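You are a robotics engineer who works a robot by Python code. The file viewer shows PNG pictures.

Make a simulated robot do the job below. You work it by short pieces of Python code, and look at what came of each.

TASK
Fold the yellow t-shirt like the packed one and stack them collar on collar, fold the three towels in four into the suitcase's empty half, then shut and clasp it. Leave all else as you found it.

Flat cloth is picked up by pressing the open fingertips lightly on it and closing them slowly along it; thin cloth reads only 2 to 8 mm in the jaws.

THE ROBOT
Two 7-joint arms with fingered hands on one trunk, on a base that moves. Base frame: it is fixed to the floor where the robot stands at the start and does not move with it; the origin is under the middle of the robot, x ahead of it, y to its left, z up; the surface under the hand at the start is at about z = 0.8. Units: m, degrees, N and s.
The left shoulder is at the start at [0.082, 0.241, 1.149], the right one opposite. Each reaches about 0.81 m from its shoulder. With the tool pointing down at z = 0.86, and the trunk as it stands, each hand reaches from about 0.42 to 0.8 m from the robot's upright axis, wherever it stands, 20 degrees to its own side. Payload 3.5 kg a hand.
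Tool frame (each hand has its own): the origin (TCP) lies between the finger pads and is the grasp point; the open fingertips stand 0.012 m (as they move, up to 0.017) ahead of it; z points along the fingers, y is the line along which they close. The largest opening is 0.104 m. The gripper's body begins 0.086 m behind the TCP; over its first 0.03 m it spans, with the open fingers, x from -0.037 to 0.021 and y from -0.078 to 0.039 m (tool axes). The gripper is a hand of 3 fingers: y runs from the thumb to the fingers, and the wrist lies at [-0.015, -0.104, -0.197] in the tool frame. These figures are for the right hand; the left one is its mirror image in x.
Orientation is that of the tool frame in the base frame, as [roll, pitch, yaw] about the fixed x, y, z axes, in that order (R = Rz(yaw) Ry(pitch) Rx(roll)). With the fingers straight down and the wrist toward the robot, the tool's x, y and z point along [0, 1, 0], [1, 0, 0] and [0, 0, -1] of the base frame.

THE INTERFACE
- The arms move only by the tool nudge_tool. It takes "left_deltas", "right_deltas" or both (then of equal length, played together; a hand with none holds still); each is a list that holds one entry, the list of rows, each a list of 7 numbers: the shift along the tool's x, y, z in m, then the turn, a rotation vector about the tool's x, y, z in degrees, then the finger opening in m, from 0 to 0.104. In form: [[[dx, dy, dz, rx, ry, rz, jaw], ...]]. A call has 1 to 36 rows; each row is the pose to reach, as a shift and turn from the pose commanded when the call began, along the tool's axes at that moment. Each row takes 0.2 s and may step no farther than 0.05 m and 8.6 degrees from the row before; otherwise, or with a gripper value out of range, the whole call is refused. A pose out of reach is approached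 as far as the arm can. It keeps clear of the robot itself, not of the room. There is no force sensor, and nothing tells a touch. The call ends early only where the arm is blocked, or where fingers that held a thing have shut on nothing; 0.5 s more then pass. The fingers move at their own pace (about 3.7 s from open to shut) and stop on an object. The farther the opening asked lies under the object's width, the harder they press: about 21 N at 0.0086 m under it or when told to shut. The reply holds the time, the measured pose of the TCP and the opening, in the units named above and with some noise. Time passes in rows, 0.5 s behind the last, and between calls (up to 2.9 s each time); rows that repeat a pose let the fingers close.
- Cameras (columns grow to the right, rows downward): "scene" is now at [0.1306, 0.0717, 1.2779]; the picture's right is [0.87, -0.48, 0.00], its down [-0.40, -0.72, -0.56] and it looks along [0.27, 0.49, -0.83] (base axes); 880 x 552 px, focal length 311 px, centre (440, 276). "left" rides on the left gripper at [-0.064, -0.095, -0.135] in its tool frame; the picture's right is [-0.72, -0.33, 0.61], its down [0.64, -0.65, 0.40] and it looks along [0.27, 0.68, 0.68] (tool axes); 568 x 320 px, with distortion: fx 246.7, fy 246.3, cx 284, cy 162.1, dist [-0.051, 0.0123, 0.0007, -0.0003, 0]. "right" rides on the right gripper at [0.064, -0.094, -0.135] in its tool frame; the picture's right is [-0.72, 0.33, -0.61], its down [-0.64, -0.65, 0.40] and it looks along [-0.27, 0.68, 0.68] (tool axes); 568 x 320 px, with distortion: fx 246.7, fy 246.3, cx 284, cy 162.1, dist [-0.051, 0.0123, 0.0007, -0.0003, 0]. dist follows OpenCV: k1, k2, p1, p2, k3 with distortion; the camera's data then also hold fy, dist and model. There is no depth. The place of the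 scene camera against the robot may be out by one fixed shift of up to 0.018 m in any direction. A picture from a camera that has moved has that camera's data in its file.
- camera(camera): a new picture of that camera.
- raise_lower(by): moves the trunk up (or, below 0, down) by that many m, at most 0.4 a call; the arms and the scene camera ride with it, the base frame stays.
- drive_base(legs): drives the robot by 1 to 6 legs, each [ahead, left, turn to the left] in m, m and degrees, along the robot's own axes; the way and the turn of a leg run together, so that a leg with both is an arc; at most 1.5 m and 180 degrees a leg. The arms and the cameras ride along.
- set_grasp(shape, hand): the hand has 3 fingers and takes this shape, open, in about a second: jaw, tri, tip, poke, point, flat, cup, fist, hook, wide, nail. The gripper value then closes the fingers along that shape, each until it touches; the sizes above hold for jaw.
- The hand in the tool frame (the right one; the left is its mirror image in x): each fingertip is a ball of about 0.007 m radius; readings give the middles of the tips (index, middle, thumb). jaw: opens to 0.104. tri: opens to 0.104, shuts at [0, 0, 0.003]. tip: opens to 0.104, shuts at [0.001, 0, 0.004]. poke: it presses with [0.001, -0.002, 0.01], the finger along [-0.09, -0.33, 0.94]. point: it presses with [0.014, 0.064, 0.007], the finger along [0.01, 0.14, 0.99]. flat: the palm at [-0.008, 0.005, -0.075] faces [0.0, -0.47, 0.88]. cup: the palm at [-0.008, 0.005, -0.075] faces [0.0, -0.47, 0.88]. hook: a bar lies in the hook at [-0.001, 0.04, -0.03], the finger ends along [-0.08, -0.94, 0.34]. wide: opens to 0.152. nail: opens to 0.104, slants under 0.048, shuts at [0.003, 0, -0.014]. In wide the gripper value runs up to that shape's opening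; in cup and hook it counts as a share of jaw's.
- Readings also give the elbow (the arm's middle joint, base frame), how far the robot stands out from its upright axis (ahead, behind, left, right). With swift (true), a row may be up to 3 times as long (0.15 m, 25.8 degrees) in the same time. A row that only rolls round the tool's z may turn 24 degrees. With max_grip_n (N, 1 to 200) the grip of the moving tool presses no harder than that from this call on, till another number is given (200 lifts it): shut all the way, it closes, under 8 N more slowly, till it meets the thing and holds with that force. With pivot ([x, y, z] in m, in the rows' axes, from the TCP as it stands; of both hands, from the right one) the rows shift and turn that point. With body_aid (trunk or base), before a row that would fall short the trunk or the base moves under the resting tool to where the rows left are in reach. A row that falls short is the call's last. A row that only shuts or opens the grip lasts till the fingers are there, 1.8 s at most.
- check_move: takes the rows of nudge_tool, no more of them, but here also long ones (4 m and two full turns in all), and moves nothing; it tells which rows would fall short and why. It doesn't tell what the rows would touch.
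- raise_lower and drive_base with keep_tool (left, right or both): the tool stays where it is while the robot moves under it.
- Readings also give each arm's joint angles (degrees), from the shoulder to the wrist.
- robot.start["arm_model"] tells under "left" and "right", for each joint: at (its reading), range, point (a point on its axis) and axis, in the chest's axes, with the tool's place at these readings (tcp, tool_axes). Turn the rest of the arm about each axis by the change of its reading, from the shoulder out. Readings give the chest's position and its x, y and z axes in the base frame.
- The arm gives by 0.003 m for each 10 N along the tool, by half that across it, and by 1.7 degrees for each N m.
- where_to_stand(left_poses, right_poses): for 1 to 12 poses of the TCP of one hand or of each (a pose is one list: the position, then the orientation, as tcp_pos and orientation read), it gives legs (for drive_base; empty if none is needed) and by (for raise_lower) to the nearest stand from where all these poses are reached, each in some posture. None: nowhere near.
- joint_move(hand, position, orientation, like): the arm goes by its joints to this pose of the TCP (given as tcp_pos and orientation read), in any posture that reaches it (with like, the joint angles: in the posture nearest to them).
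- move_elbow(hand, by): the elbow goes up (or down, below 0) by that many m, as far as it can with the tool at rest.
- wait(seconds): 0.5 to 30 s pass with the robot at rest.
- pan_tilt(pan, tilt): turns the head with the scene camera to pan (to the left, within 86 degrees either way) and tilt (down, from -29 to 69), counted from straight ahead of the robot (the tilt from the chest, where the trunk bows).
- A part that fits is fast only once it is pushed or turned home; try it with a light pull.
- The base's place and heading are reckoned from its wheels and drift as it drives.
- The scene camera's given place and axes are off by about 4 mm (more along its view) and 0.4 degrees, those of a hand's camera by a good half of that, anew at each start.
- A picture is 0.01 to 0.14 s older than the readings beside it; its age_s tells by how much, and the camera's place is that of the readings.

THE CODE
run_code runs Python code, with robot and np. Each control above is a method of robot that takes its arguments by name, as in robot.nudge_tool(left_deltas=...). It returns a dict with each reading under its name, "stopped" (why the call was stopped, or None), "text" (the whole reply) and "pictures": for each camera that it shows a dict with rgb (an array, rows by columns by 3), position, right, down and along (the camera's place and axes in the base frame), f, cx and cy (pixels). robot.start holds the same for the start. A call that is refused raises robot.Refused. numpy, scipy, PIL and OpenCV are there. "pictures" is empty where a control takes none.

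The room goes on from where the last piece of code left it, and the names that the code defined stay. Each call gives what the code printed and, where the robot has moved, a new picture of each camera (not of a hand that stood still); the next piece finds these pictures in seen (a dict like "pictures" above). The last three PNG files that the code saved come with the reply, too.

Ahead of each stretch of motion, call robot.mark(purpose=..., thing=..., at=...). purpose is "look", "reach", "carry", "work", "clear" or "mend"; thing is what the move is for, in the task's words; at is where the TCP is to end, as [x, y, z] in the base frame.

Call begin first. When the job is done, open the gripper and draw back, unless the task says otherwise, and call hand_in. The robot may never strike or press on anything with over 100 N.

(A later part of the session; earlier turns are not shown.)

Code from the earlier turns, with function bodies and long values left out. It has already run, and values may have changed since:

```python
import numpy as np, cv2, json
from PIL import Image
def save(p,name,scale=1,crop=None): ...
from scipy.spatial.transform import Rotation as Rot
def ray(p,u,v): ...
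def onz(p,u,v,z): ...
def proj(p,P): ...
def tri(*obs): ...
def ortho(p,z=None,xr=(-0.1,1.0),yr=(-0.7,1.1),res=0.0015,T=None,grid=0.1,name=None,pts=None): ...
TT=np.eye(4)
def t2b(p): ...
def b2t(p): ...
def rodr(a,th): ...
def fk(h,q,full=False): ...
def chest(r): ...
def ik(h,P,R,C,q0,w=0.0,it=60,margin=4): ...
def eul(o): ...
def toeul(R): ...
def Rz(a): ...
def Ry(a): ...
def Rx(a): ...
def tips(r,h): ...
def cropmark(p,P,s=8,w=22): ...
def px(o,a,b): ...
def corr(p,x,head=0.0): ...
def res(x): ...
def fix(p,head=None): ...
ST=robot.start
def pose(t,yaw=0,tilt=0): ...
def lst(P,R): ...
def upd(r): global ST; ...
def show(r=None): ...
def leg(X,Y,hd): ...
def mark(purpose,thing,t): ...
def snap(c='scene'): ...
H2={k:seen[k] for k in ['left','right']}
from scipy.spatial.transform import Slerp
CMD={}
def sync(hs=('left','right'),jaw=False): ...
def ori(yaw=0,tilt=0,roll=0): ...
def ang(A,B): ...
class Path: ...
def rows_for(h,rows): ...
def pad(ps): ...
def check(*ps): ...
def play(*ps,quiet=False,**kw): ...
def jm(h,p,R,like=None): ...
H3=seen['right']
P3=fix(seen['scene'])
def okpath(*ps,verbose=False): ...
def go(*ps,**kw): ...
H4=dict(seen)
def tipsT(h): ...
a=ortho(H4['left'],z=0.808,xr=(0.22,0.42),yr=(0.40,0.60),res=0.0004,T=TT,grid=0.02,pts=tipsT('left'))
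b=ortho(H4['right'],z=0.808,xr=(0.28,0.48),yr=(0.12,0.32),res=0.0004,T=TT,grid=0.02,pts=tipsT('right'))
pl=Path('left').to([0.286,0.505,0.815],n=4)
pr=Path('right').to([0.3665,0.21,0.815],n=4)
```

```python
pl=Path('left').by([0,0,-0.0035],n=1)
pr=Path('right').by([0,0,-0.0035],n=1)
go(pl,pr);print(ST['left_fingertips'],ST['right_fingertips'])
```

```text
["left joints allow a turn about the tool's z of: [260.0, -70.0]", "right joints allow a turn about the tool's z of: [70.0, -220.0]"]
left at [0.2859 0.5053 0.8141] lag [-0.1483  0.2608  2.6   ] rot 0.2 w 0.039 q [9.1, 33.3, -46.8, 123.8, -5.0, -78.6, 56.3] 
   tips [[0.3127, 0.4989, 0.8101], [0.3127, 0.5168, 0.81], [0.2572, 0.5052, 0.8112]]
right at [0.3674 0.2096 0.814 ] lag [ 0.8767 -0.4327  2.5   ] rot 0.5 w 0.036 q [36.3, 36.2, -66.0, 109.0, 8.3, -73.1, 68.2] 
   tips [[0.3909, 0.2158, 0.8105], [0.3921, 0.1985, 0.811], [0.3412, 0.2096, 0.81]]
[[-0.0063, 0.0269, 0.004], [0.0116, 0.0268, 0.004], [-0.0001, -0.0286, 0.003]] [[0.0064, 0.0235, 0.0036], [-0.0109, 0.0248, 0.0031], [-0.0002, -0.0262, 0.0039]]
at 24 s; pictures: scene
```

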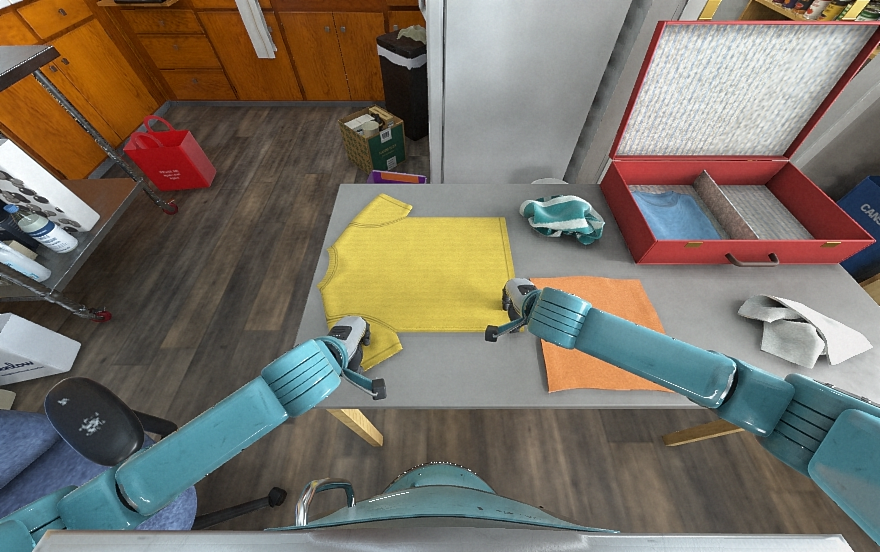

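```python
def pinch(p,still=+1,z=None,step=0.005,n=None,hold=3):
    # still=+1: the fingers stay and the thumb sweeps; -1: the thumb stays; 0: both move
    p0,R,j0=p.last;n=n or int(np.ceil(j0/step));yv=b2t(R[:,1]).copy();yv[2]=0;yv/=np.linalg.norm(yv)
    js=list(np.linspace(j0,0.012,n-1)[1:])+[0.0,0.0]
    eff=list(np.linspace(j0,0.012,n-1)[1:])+[0.008,0.005]
    for j,e in zip(js,eff):
        q=p0+still*yv*(j0-e)/2
        if z is not None: q[2]=z
        p.add(q,R,j)
    return p.hold(hold)
mark('work','yellow t-shirt: pinch near side',[0.304,0.505,0.8125])
pl=pinch(Path('left'),1,0.8122,n=8);pr=pinch(Path('right'),1,0.8122,n=8)
go(pl,pr);print(ST['left_fingertips'],ST['right_fingertips'])
def hv(names=('left','right'),name='a.png',s=4):
    o=[]
    for h in names:
        im=robot.camera(camera=h)['pictures'][h]['rgb']
        im=im[110:320,200:420] if h=='left' else im[110:320,148:368]
        o.append(cv2.resize(im,None,fx=s*0.8,fy=s*0.8,interpolation=cv2.INTER_CUBIC))
    Image.fromarray(np.hstack(o)).save(name)
hv()
```

```text
["left joints allow a turn about the tool's z of: [250.0, -70.0]", "right joints allow a turn about the tool's z of: [90.0, -210.0]"]
left at [0.3028 0.5051 0.8136] lag [-0.6569  0.08    1.4   ] rot 0.2 w 0.0082 q [11.9, 32.6, -46.7, 121.2, -2.8, -78.1, 55.6] 
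   tips [[0.3152, 0.5002, 0.8104], [0.31, 0.5157, 0.8128], [0.301, 0.5035, 0.8136]]
right at [0.3828 0.21   0.8139] lag [ 0.7652 -0.0386  1.7   ] rot 0.4 w 0.0062 q [37.8, 35.0, -65.4, 105.9, 10.0, -72.0, 66.6] 
   tips [[0.3919, 0.216, 0.8114], [0.3893, 0.1993, 0.8117], [0.3801, 0.2106, 0.815]]
[[-0.0049, 0.0124, 0.0032], [0.0106, 0.0071, 0.0008], [-0.0016, -0.0018, 0.0]] [[0.0061, 0.0091, 0.0025], [-0.0106, 0.0066, 0.0022], [0.0006, -0.0027, -0.0011]]
at 26 s; pictures: scene, right, left, a.png
```

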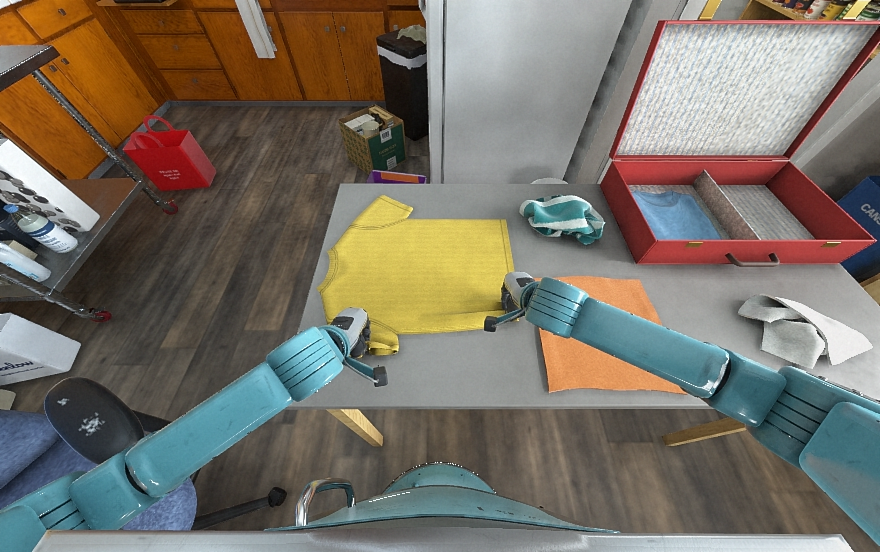

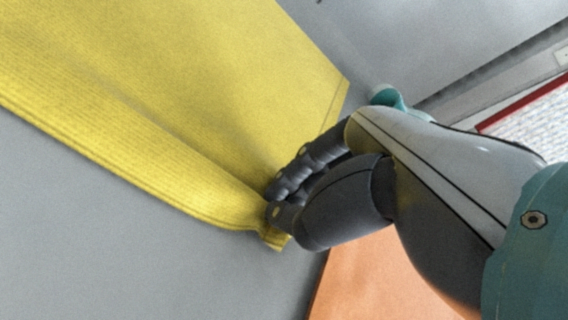

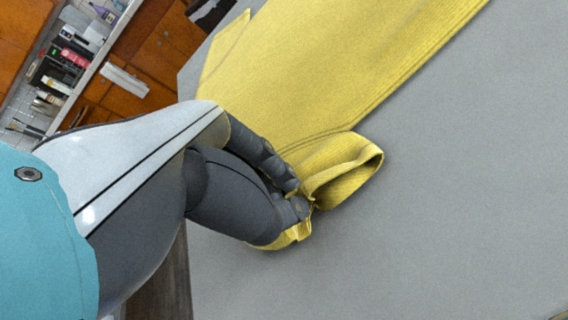

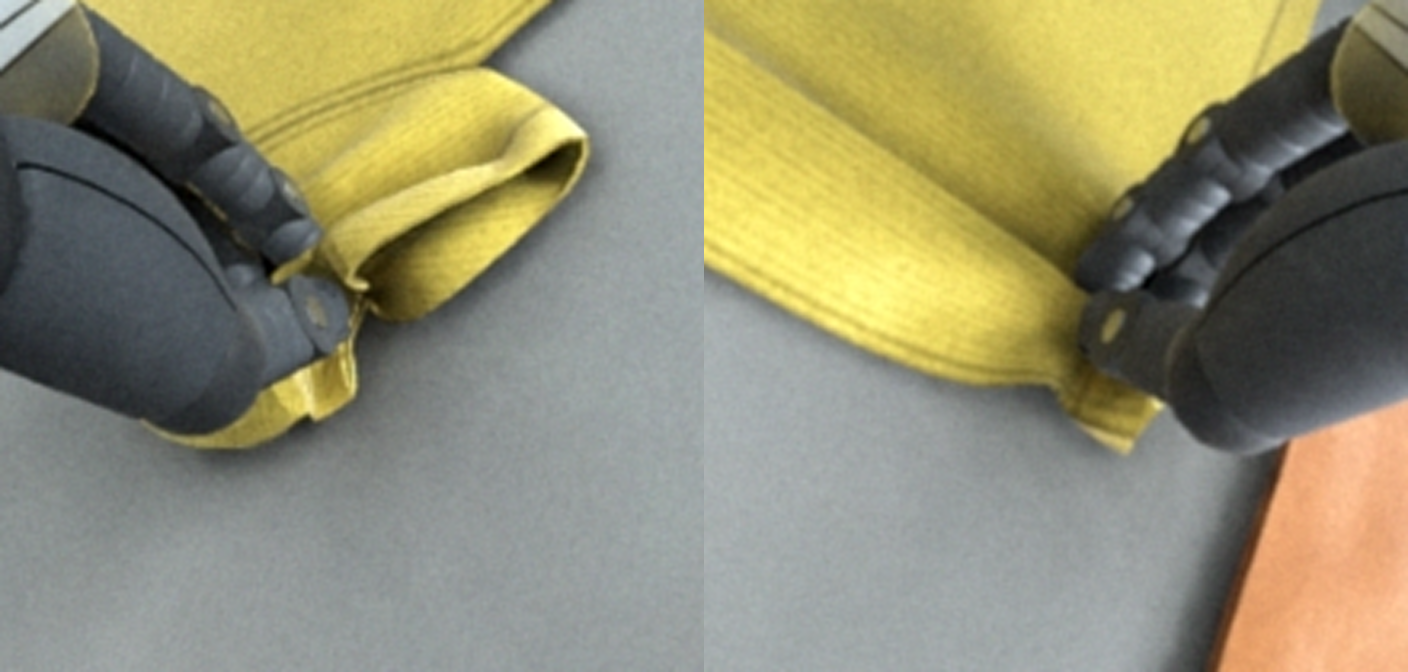

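```python
def top(p=None,xr=(0.15,0.85),yr=(0.1,0.7),z=0.807,res=0.0008,name='a.png',pts=None,grid=0.05):
    p=p or snap();return ortho(p,z=z,xr=xr,yr=yr,res=res,T=TT,grid=grid,name=name,pts=pts)
top();
a=ortho(snap('left'),z=0.807,xr=(0.22,0.52),yr=(0.30,0.60),res=0.0005,T=TT,grid=0.02,pts=tipsT('left'))
b=ortho(snap('right'),z=0.807,xr=(0.22,0.52),yr=(0.12,0.42),res=0.0005,T=TT,grid=0.02,pts=tipsT('right'))
Image.fromarray(np.hstack([a,b])).save('b.png')
```

```text
at 26 s; pictures: a.png, b.png
```

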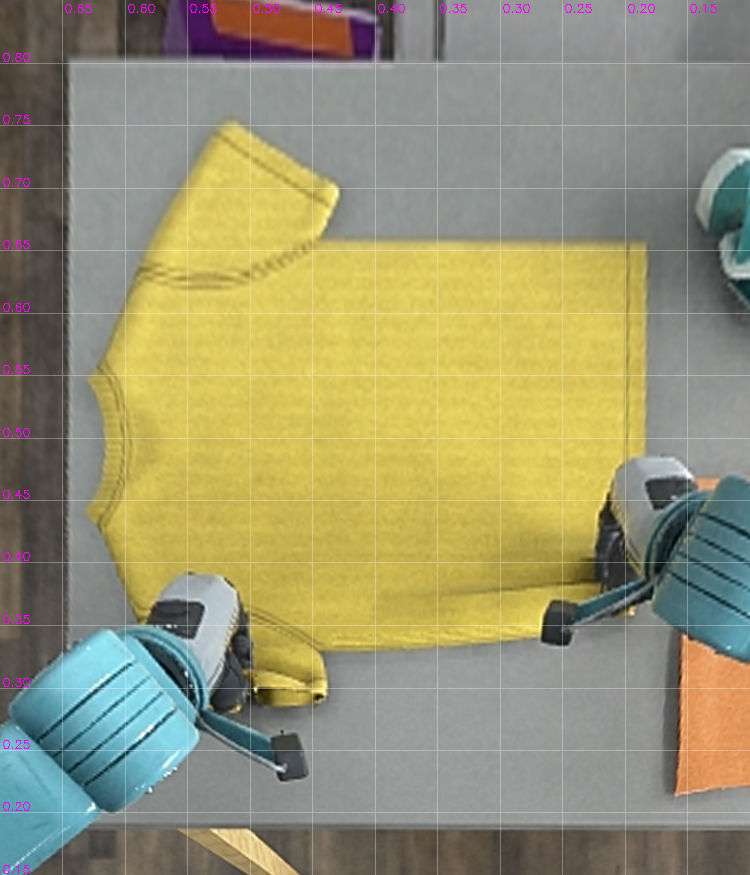

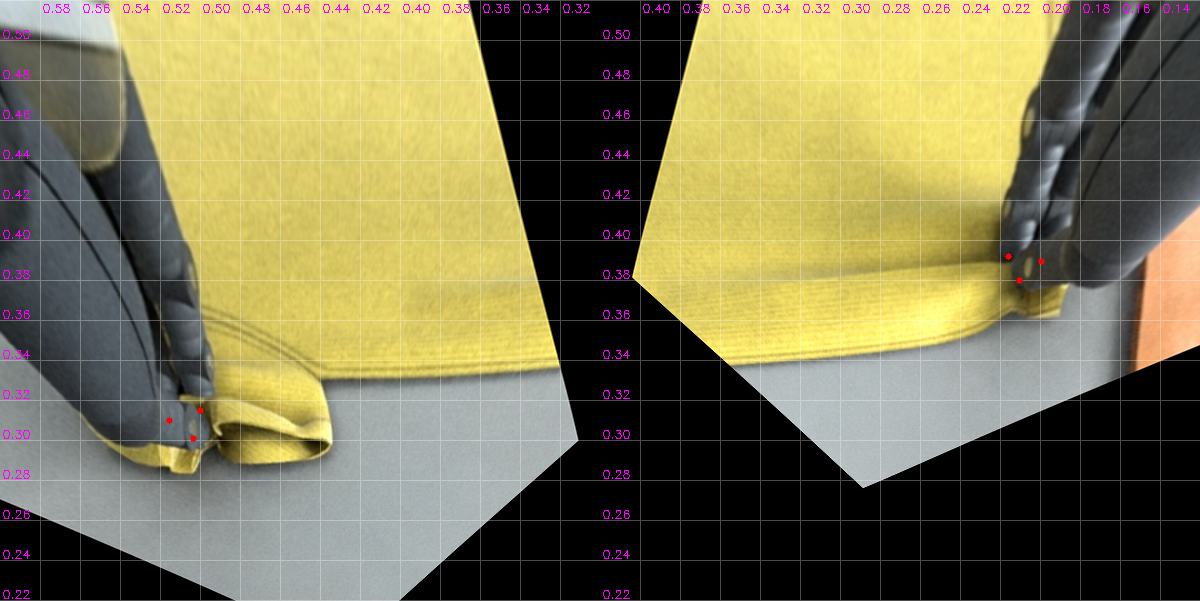

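```python
def arc(p,end,hgt,R=None,n=12,u0=0,u1=1,start=None,pw=1.0):
    p0,R0,j=start or p.last;end=np.array(end,float);R=R0 if R is None else R
    sl=Slerp([0,1],Rot.from_matrix([R0,R]))
    for u in np.linspace(u0,u1,n+1)[1:]:
        s=0.5-0.5*np.cos(np.pi*u);s=0.7*s+0.3*u
        q=p0+(end-p0)*s;q[2]+=hgt*np.sin(np.pi*u)**pw
        p.add(q,sl(min(1,u)).as_matrix())
    return p
SL,SR=CMD['left'],CMD['right']
EL,ER=[0.492,0.505,0.832],[0.428,0.21,0.832]
mark('work','yellow t-shirt: fold near side in',EL)
pl=arc(Path('left'),EL,0.08,ori(0,-22),n=8,u1=0.6);pr=arc(Path('right'),ER,0.035,ori(0,-22),n=8,u1=0.6)
go(pl,pr);
```

```text
["left joints allow a turn about the tool's z of: [120.0, -40.0]", "right joints allow a turn about the tool's z of: [110.0, -110.0]"]
left at [0.4233 0.5053 0.9016] lag [-0.489   0.3398  0.68  ] rot 0.3 w 0.0045 q [39.8, 21.1, -37.5, 99.9, 23.1, -95.1, 38.9] 
   tips [[0.433, 0.4973, 0.8956], [0.4279, 0.5164, 0.8989], [0.4209, 0.5028, 0.9012]]
right at [0.4117 0.2093 0.8572] lag [ 0.3905 -0.6584 -0.9225] rot 0.3 w 0.0061 q [49.4, 30.8, -61.2, 97.0, 32.9, -81.0, 54.9] 
   tips [[0.4199, 0.2149, 0.853], [0.4176, 0.1987, 0.8535], [0.4094, 0.2099, 0.8589]]
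at 29 s; pictures: scene, right, left
```

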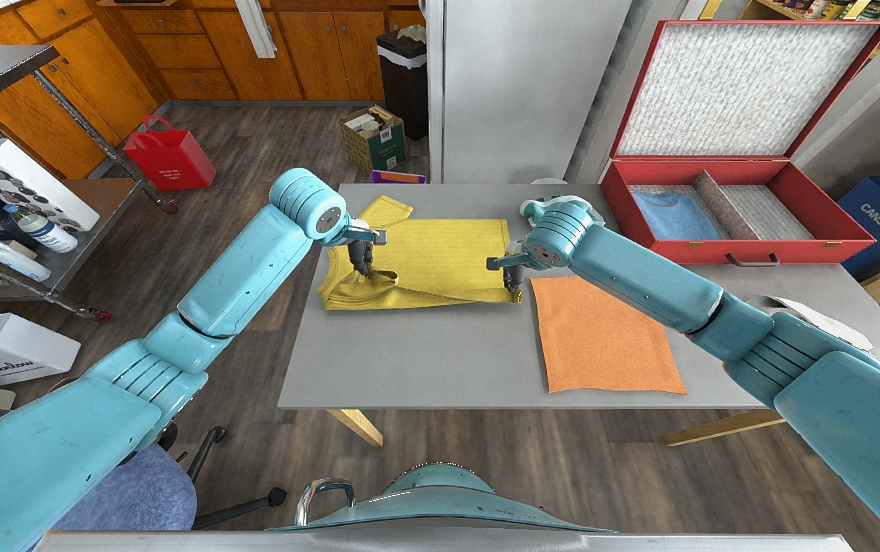

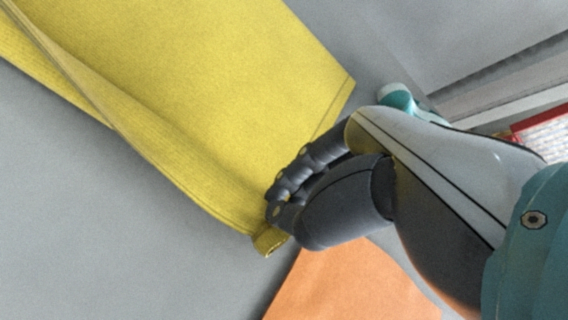

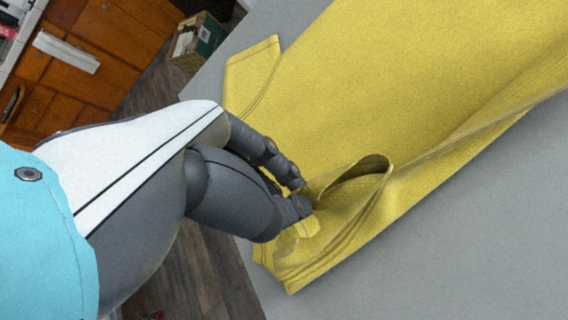

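```python
ER=[0.446,0.21,0.834]
pl=arc(Path('left'),EL,0.08,ori(0,-22),n=6,u0=0.6,start=SL);pr=Path('right').to(ER,ori(0,-22),via=[[0.432,0.21,0.852]],n=6)
go(pl,pr);top(xr=(0.25,0.80));hv(name='b.png')
```

```text
["left joints allow a turn about the tool's z of: [50.0, -50.0]", "right joints allow a turn about the tool's z of: [70.0, -70.0]"]
left at [0.4916 0.5056 0.8324] lag [-0.4307  0.5754  0.4   ] rot 0.3 w 0.0045 q [51.5, 10.0, -38.5, 58.7, 26.2, -80.2, 26.4] 
   tips [[0.5002, 0.4975, 0.825], [0.4957, 0.5167, 0.8291], [0.4891, 0.5031, 0.8324]]
right at [0.4465 0.2088 0.8336] lag [ 0.5035 -1.242  -0.4   ] rot 0.4 w 0.0061 q [54.7, 22.1, -60.4, 74.7, 40.9, -78.8, 43.6] 
   tips [[0.454, 0.2143, 0.8282], [0.4517, 0.1981, 0.8291], [0.4444, 0.2094, 0.8356]]
at 31 s; pictures: scene, right, left, a.png, b.png
```

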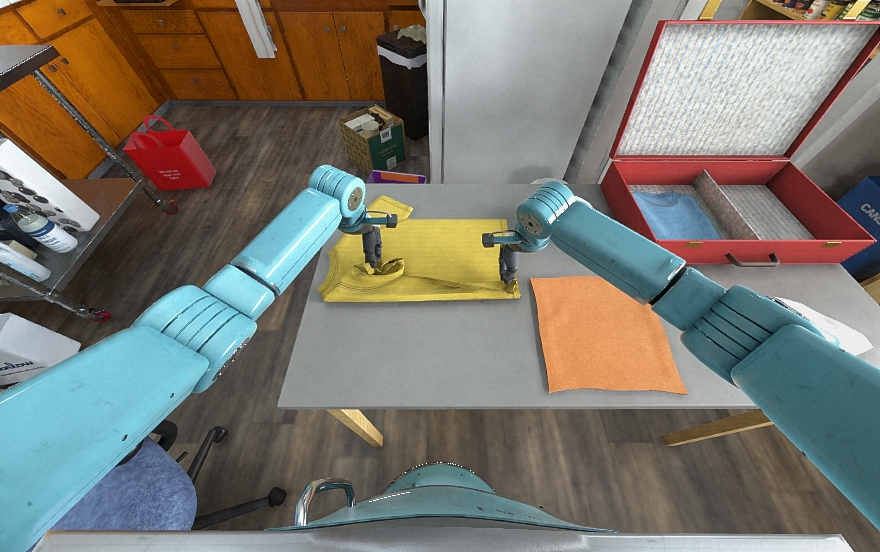

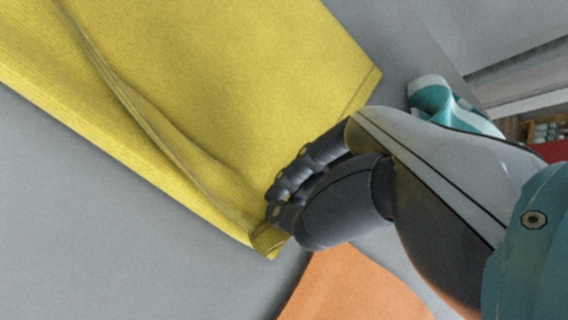

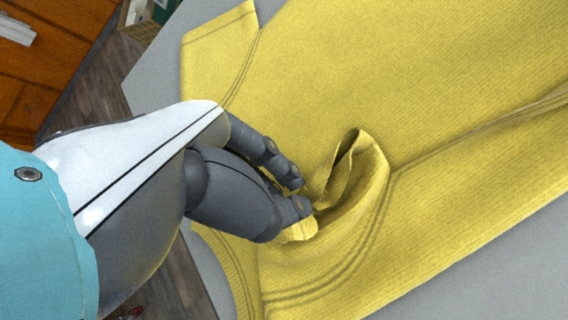

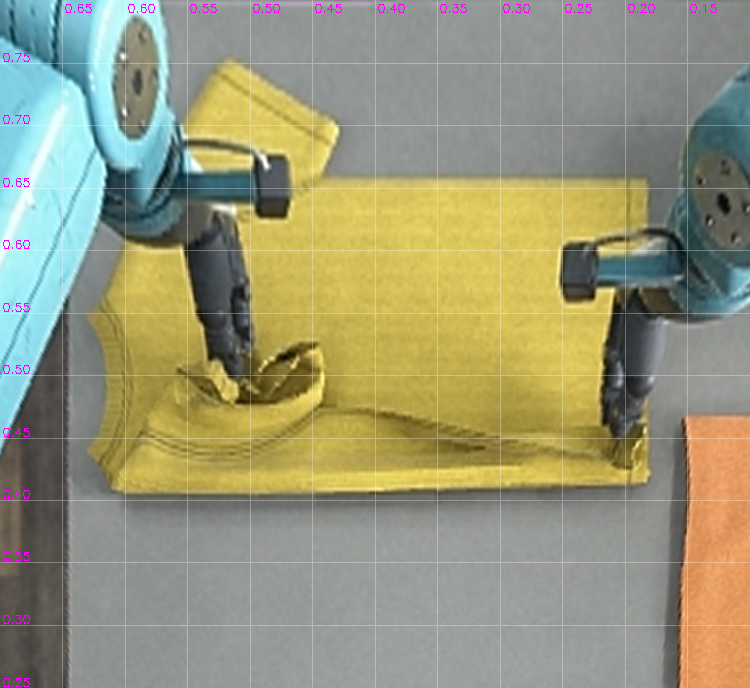

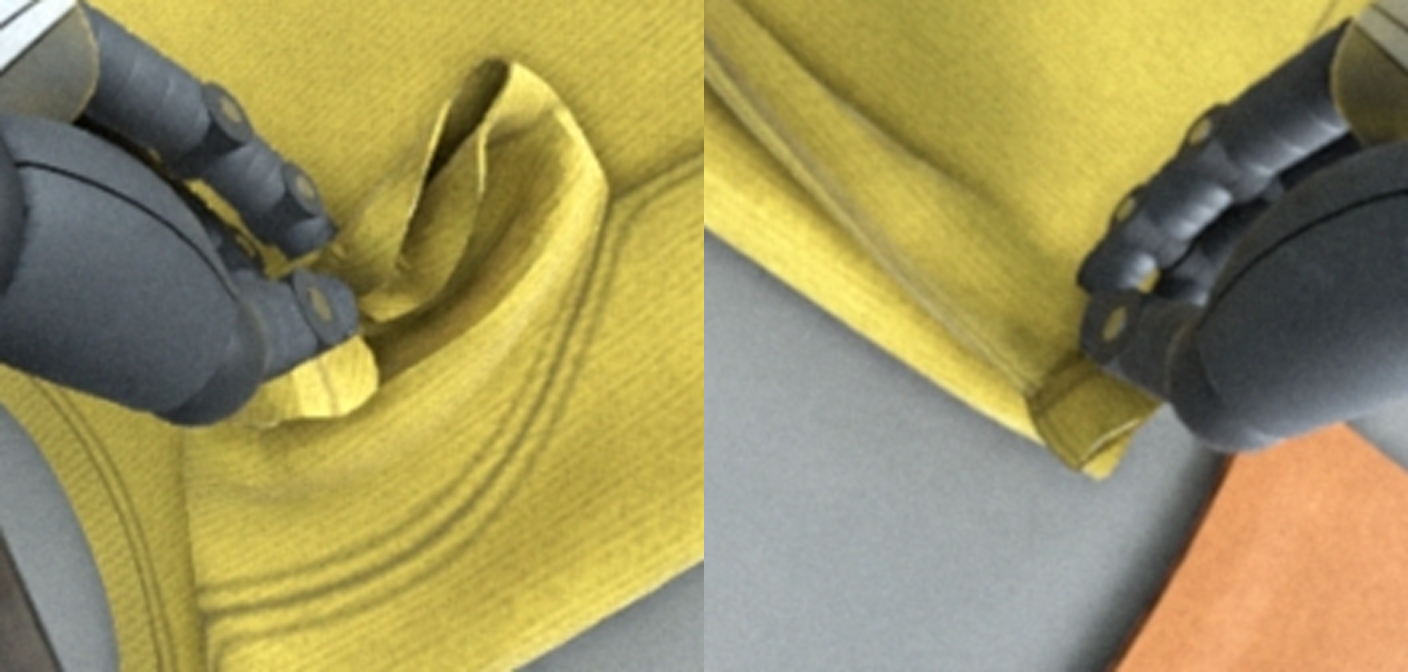

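```python
mark('clear','yellow t-shirt',[0.56,0.505,0.88])
pl=Path('left');pr=Path('right')
for p in (pl,pr):
    p0=p.last[0]
    for i,j in enumerate([0.014,0.02,0.026,0.032,0.036]): p.add(p0+[0.005*(i+1),0,-0.0006*(i+1)],ori(0,-22+2*(i+1)),j)
pl.to([0.57,0.505,0.835],ori(0,0),n=4,ease=False);pr.to([0.505,0.21,0.832],ori(0,0),n=4,ease=False)
pl.to([0.585,0.505,0.885],ori(0,0),n=3);pr.to([0.545,0.21,0.885],ori(0,0),n=3)
go(pl,pr);top(xr=(0.25,0.80));
```

```text
["left joints allow a turn about the tool's z of: [50.0, -50.0]", "right joints allow a turn about the tool's z of: [70.0, -70.0]"]
left at [0.5843 0.506  0.8852] lag [-0.7159  1.0369  0.2   ] rot 0.3 w 0.0355 q [55.7, 10.3, -39.7, 57.9, 18.4, -63.4, 29.7] 
   tips [[0.6098, 0.5005, 0.881], [0.6091, 0.5169, 0.8811], [0.5592, 0.5057, 0.8821]]
right at [0.5452 0.2081 0.8841] lag [ 0.2473 -1.9387 -0.9   ] rot 0.3 w 0.0344 q [58.8, 21.2, -60.5, 72.2, 27.6, -64.6, 46.9] 
   tips [[0.5698, 0.2138, 0.8802], [0.5698, 0.1965, 0.8795], [0.5192, 0.2079, 0.8807]]
at 34 s; pictures: scene, right, left, a.png
```

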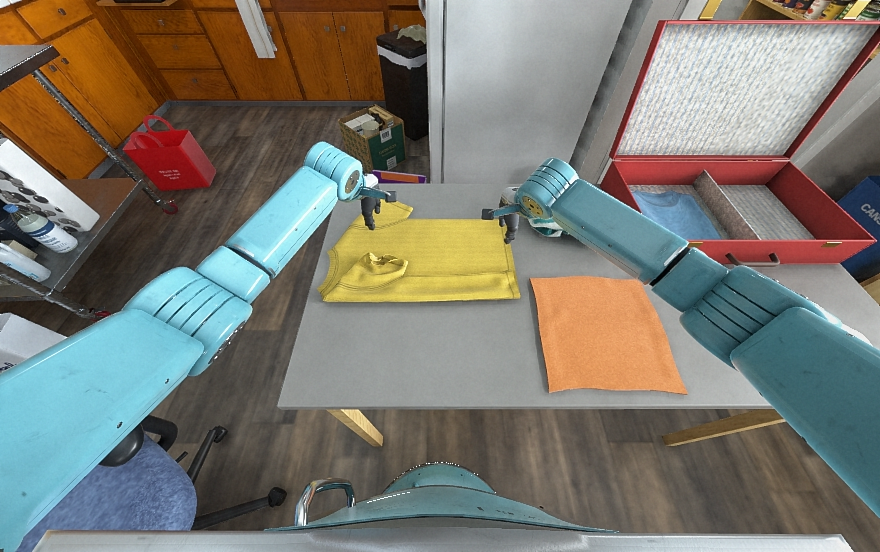

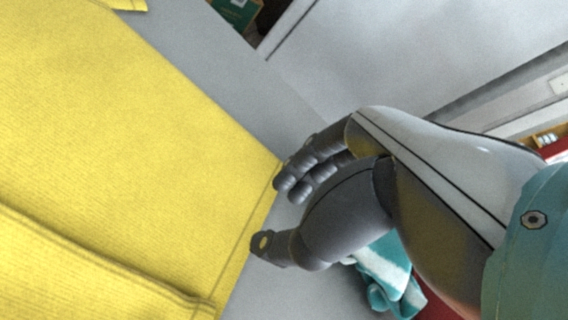

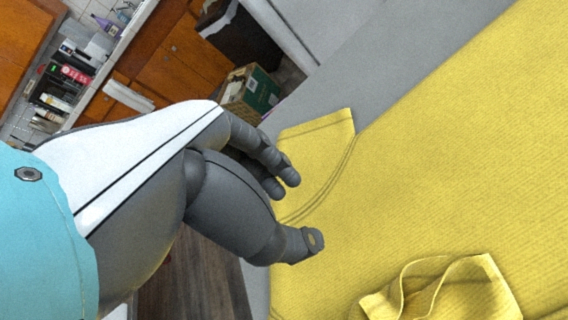

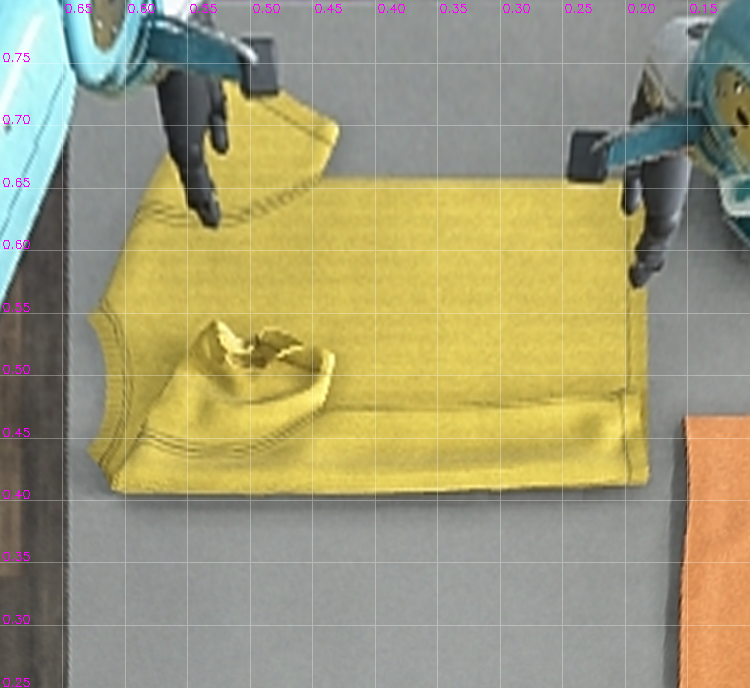

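```python
P=snap();HL=snap('left')
save(P,'a.png',8,(330,235,430,305));save(HL,'b.png',5,(330,230,550,320))
for o in [[(P,368,252.5),(HL,360,300)],[(P,407.5,261),(HL,489,253.5)],[(P,387,254),(HL,432,257)]]:
    X,e=tri(*o);print(b2t(X),e)
```

```text
[0.5276 0.5206 0.8228] [0.004224760839406579, 0.004224760839406789]
[0.5114 0.4295 0.8141] [0.002525015344330626, 0.0025250153443304234]
[0.5222 0.467  0.8288] [0.01186122007375412, 0.011861220073753852]
at 34 s; pictures: a.png, b.png
```

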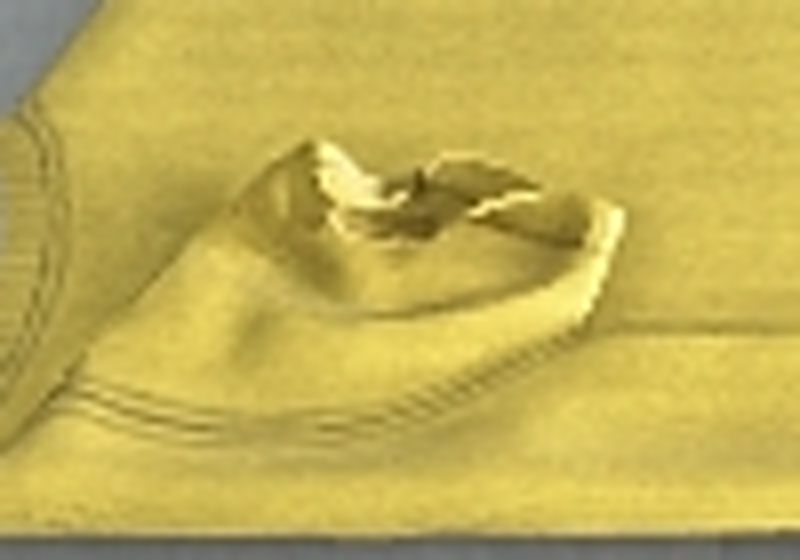

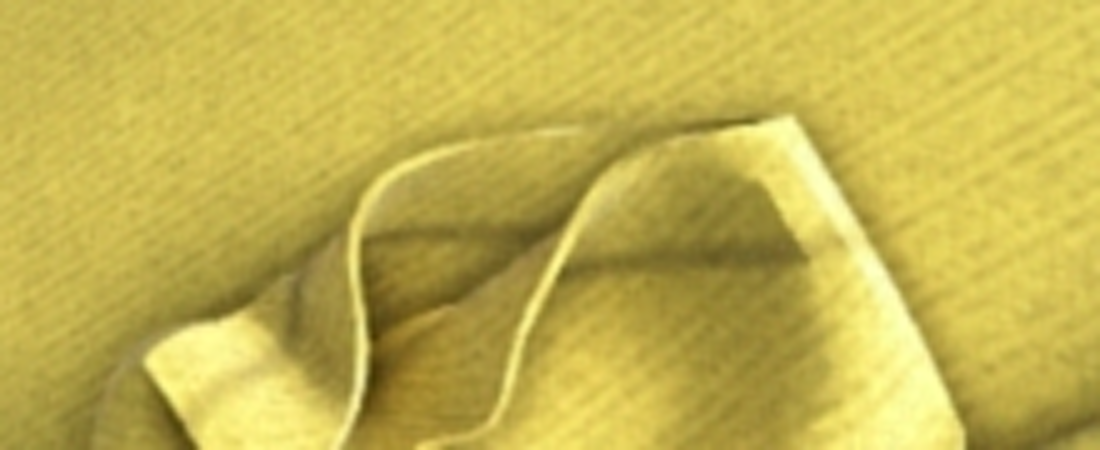

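```python
def chest_at(X,Y,z,hd=0):
    pit=np.radians(5.3+(1.2532-z)*47);R=Rz(23.1+hd)@Ry(np.degrees(pit))
    return t2b([X,Y,0])+Rz(23.1+hd)@np.array([0.004+0.35*np.sin(pit),0,z]),R
def reach(h,C,poses,q=None):
    q=ST[h+'_joint angles'] if q is None else q
    for p,R in poses:
        q,e,el=ik(h,t2b(p),R,C,q,w=0.3);print(h,np.array(p),q.round(0),'err %.3f'%e,'elbow',b2t(el).round(2))
    return q
C=chest_at(-0.015,0.359,1.13)
reach('left',C,[([0.47,0.505,0.823],ori()),([0.72,0.51,0.812],ori()),([0.46,0.51,0.83],ori(0,22)),([0.41,0.51,0.825],ori(0,10))]);
reach('right',C,[([0.635,0.21,0.812],ori()),([0.545,0.21,0.83],ori(0,22))]);
mark('reach','yellow t-shirt far side',[0.72,0.51,0.82])
upd(robot.drive_base(legs=[[0.065,0,0]],keep_tool='both'));show()
upd(robot.raise_lower(by=-0.12,keep_tool='both'));show();sync()
top(xr=(0.25,0.80));
```

```text
left [0.47  0.505 0.823] [ 59.  41. -65. 125.  26. -91.  70.] err 0.000 elbow [0.27 0.78 0.97]
left [0.72  0.51  0.812] [ 80.  12. -64.  46.  41. -57.  35.] err 0.000 elbow [0.36 0.64 1.03]
left [0.46 0.51 0.83] [ 37.  42. -59. 136. -11. -85.  68.] err 0.000 elbow [0.19 0.78 0.91]
left [0.41  0.51  0.825] [ 37.  40. -56. 140.   2. -96.  65.] err 0.008 elbow [0.2  0.77 0.91]
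right [0.635 0.21  0.812] [ 71.  27. -65.  82.  34. -71.  52.] err 0.000 elbow [0.33 0.01 1.  ]
right [0.545 0.21  0.83 ] [ 50.  39. -62. 119.  -1. -76.  68.] err 0.000 elbow [ 0.24 -0.05  0.94]
left t [0.583  0.5047 0.8855] o [-179.8, 0.1, 113.0] w 0.0355 q [44.7, 17.3, -39.4, 82.1, 15.5, -73.7, 36.0]
right t [0.5434 0.2079 0.8842] o [179.9, 0.0, 112.7] w 0.0344 q [51.7, 28.7, -60.2, 92.5, 23.2, -72.9, 54.6]
t= 36.0 base [-0.0149  0.36  ] 22.5 chest [0.0191 0.3563 1.2531] pitch 5.3 [-0.347, 0.407] [0.66, 0.24, 0.39, 0.44]
left t [0.5832 0.505  0.8869] o [-179.9, 0.1, 113.0] w 0.0355 q [55.8, 19.6, -34.4, 101.5, 20.6, -96.7, 36.7]
right t [0.5434 0.2073 0.8852] o [179.8, 0.0, 112.7] w 0.0346 q [64.0, 31.9, -52.7, 110.9, 31.7, -93.8, 55.1]
t= 38.4 base [-0.0148  0.36  ] 22.5 chest [0.0553 0.3559 1.1342] pitch 11.1 [-0.227, 0.527] [0.66, 0.24, 0.4, 0.45]
at 38 s; pictures: scene, a.png
```

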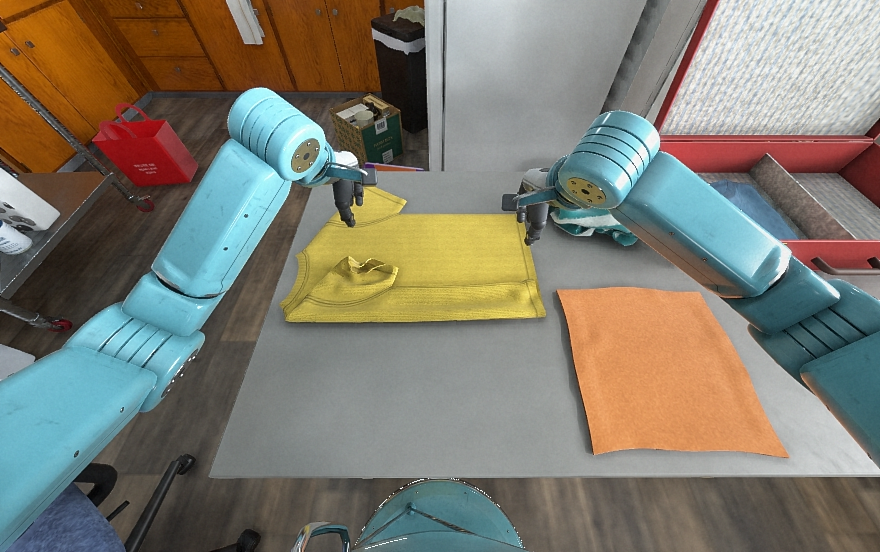

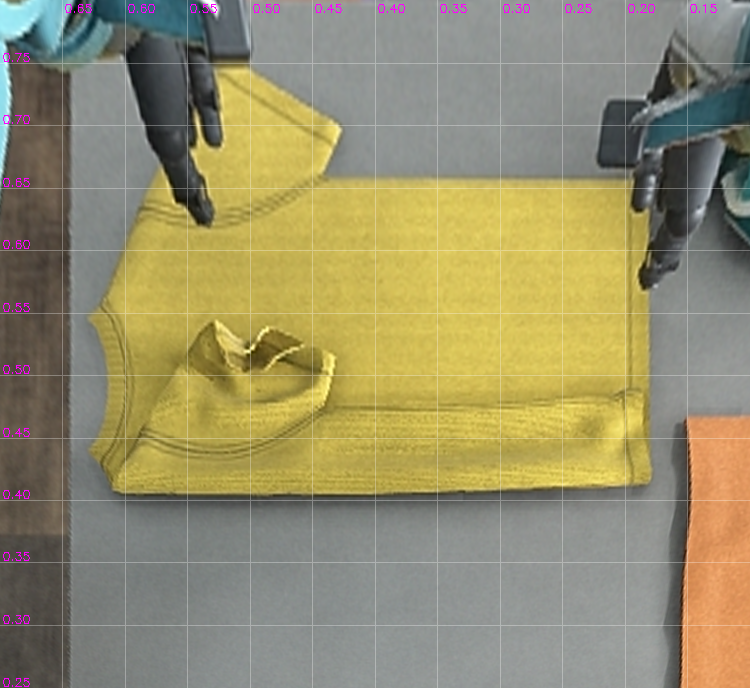

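```python
mark('work','yellow t-shirt: smooth the near sleeve',[0.55,0.503,0.828])
pl=Path('left').to([0.462,0.5,0.829],ori(0,-14),0.03,via=[[0.49,0.5,0.87],[0.464,0.5,0.85]],n=7).to([0.545,0.505,0.827],n=6)
pl.to([0.716,0.508,0.835],ori(),via=[[0.58,0.506,0.85],[0.68,0.508,0.855]],n=7)
pr=Path('right').hold(11).to([0.630,0.21,0.835],ori(),0.03,via=[[0.615,0.21,0.865]],n=9)
go(pl,pr);top(xr=(0.35,0.80))
def near(c,h,r=0.1,z=0.805):
    return ortho(snap(h),z=z,xr=(c[0]-r,c[0]+r),yr=(c[1]-r,c[1]+r),res=r/280,T=TT,grid=0.02,pts=tipsT(h))
def near2(name='b.png',**k): Image.fromarray(np.hstack([near(CMD[h][0],h,**k)[:560,:560] for h in ('left','right')])).save(name)
near2()
```

```text
["left joints allow a turn about the tool's z of: [40.0, -40.0]", "right joints allow a turn about the tool's z of: [80.0, -90.0]"]
left at [0.7156 0.5074 0.833 ] lag [-0.438  -0.5554 -2.    ] rot 0.3 w 0.0304 q [71.4, 7.9, -37.6, 51.2, 21.4, -67.6, 25.4] 
   tips [[0.7378, 0.5012, 0.8293], [0.737, 0.5195, 0.8283], [0.6927, 0.507, 0.8307]]
right at [0.6305 0.2113 0.8336] lag [ 0.5386  1.2544 -1.4   ] rot 0.1 w 0.0317 q [66.5, 23.0, -54.3, 83.8, 29.1, -77.5, 45.2] 
   tips [[0.6529, 0.2179, 0.8302], [0.6538, 0.2001, 0.8293], [0.608, 0.2112, 0.8309]]
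at 44 s; pictures: scene, right, left, a.png, b.png
```

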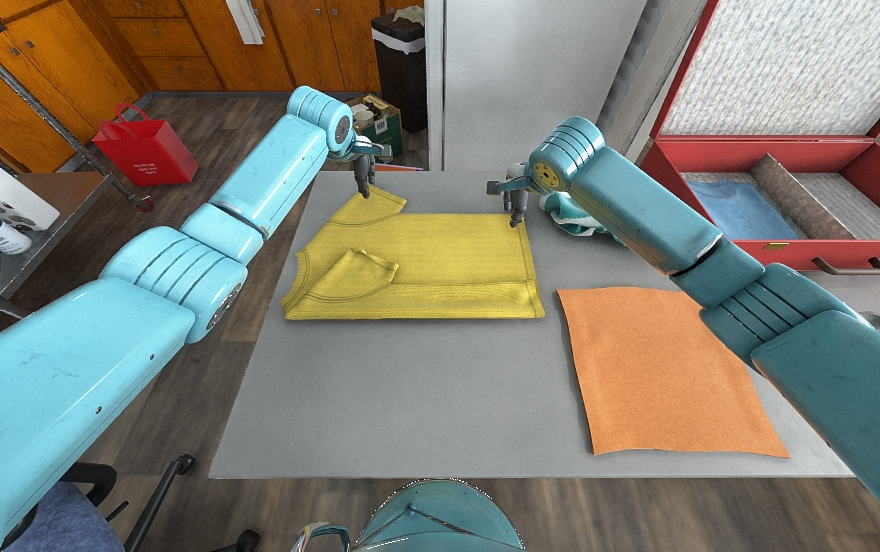

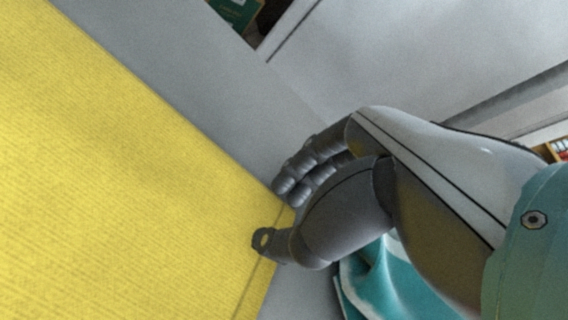

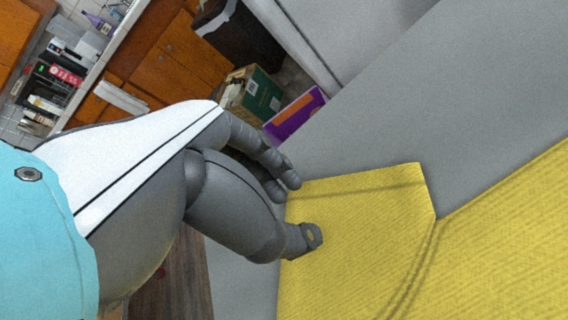

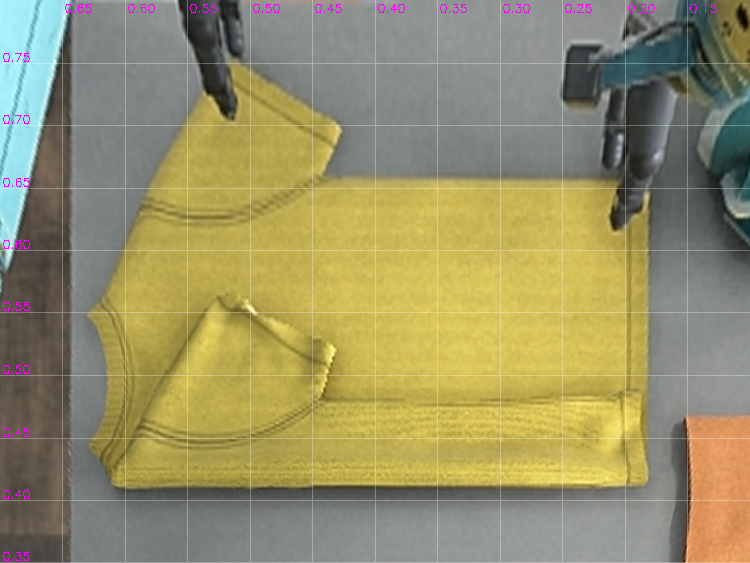

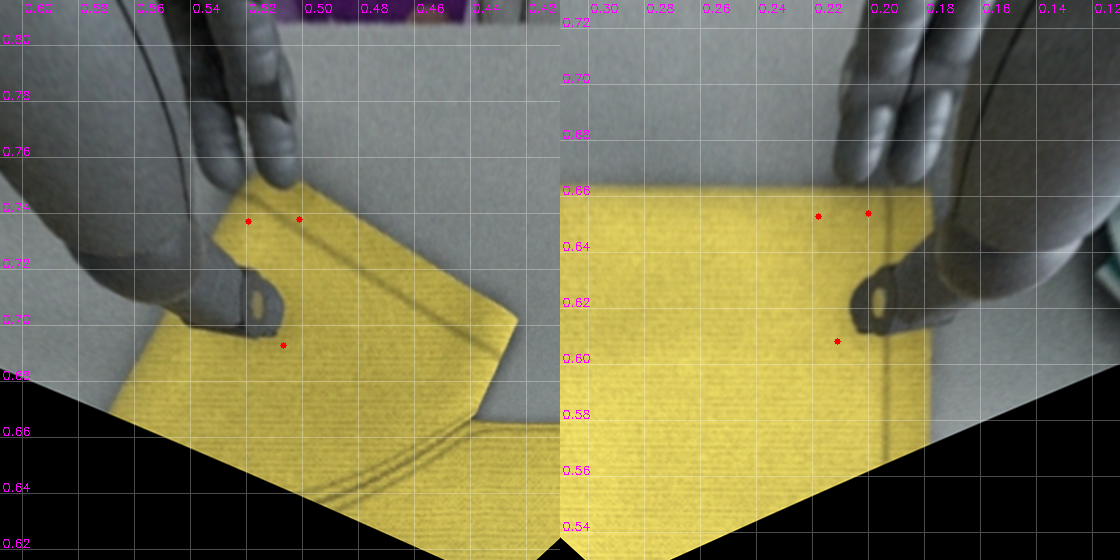

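```python
sync()
ZP=0.8118
mark('reach','yellow t-shirt far sleeve and hem',[0.721,0.507,ZP])
pl=Path('left').to([0.721,0.507,ZP],n=4).hold(1);pr=Path('right').to([0.634,0.209,ZP],n=4).hold(1)
pinch(pl,-1,n=6);pinch(pr,-1,n=6)
go(pl,pr);hv()
```

```text
["left joints allow a turn about the tool's z of: [40.0, -40.0]", "right joints allow a turn about the tool's z of: [90.0, -90.0]"]
left at [0.7084 0.5066 0.8138] lag [-0.1453 -0.3515  2.    ] rot 0.1 w 0.004 q [68.6, 8.4, -37.8, 52.7, 20.4, -66.2, 26.3] 
   tips [[0.7191, 0.5027, 0.81], [0.7102, 0.5165, 0.8126], [0.7044, 0.5065, 0.8136]]
right at [0.6206 0.2088 0.8139] lag [-0.9365 -0.2095  2.1   ] rot 0.1 w 0.0053 q [64.2, 24.5, -55.7, 85.4, 28.0, -75.6, 47.1] 
   tips [[0.631, 0.2163, 0.8107], [0.627, 0.1974, 0.8104], [0.6164, 0.21, 0.8129]]
at 47 s; pictures: scene, right, left, a.png
```

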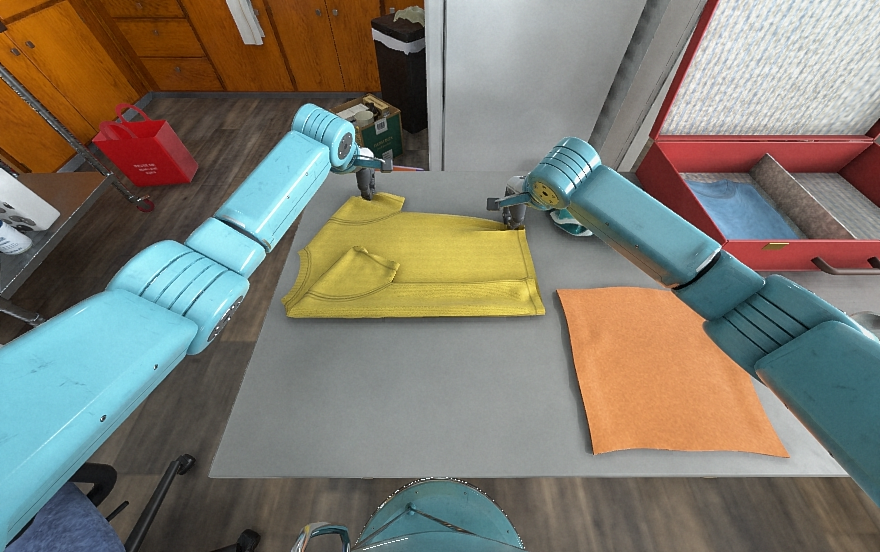

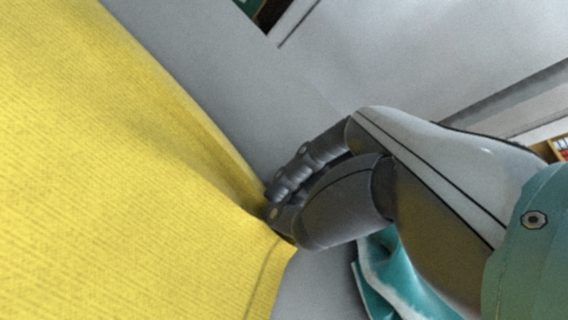

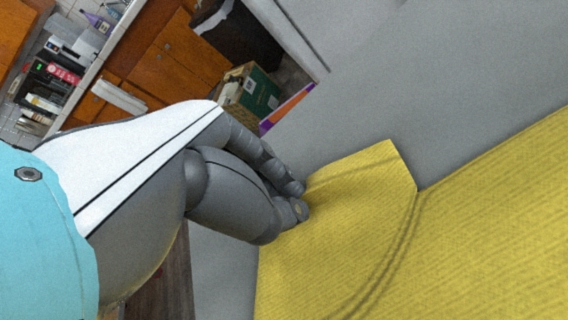

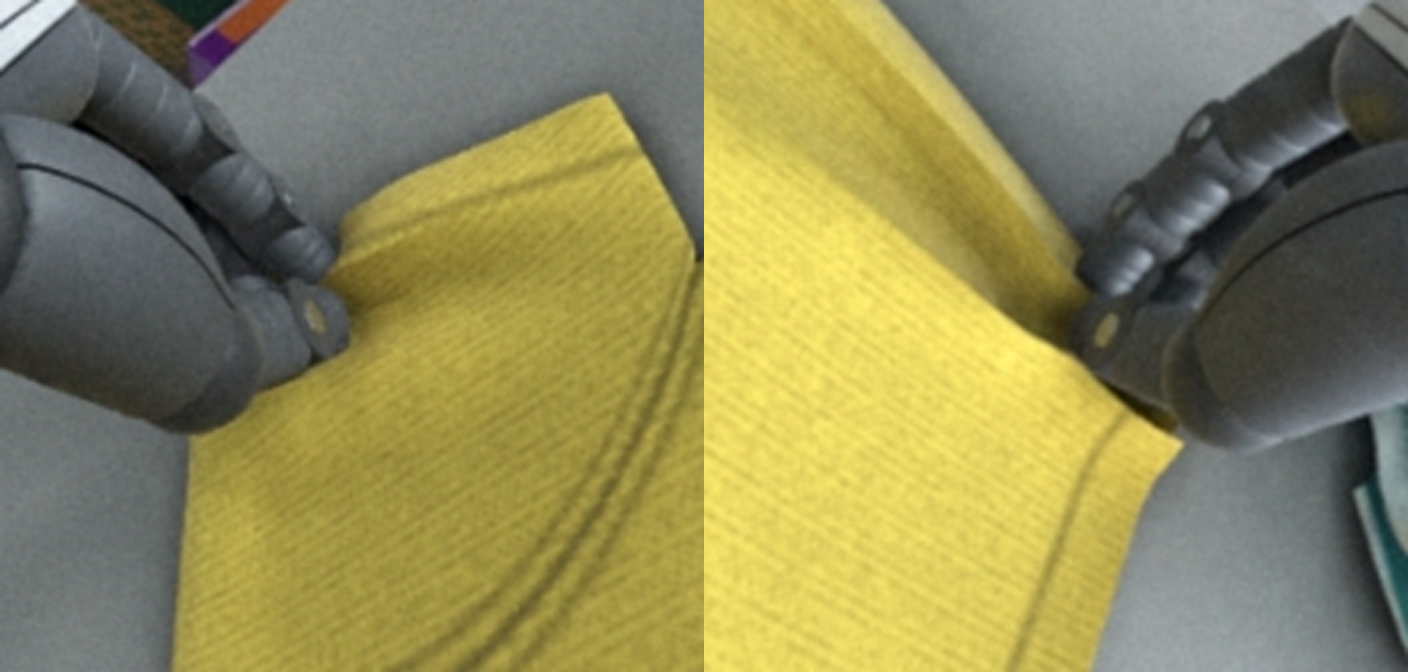

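```python
EL,ER=[0.475,0.507,0.836],[0.540,0.209,0.832]
mark('work','yellow t-shirt: fold far side in',EL)
pl=arc(Path('left'),EL,0.095,ori(0,22),n=14);pr=arc(Path('right'),ER,0.04,ori(0,22),n=14)
go(pl,pr);top(xr=(0.35,0.80));hv(name='b.png')
```

```text
["left joints allow a turn about the tool's z of: [300.0, -70.0]", "right joints allow a turn about the tool's z of: [90.0, -260.0]"]
left at [0.4752 0.5082 0.8356] lag [ 0.1908  1.2127 -0.4   ] rot 0.3 w 0.0022 q [27.9, 35.0, -45.4, 133.8, -10.7, -82.5, 55.7] 
   tips [[0.4862, 0.5012, 0.8354], [0.476, 0.5191, 0.8363], [0.4739, 0.5063, 0.8339]]
right at [0.5395 0.209  0.833 ] lag [-0.453  -0.0294  1.    ] rot 0.3 w 0.0013 q [48.7, 37.4, -60.1, 119.7, -1.7, -77.0, 66.5] 
   tips [[0.5453, 0.2184, 0.8324], [0.5462, 0.1985, 0.8324], [0.5359, 0.2101, 0.8297]]
at 50 s; pictures: scene, right, left, a.png, b.png
```

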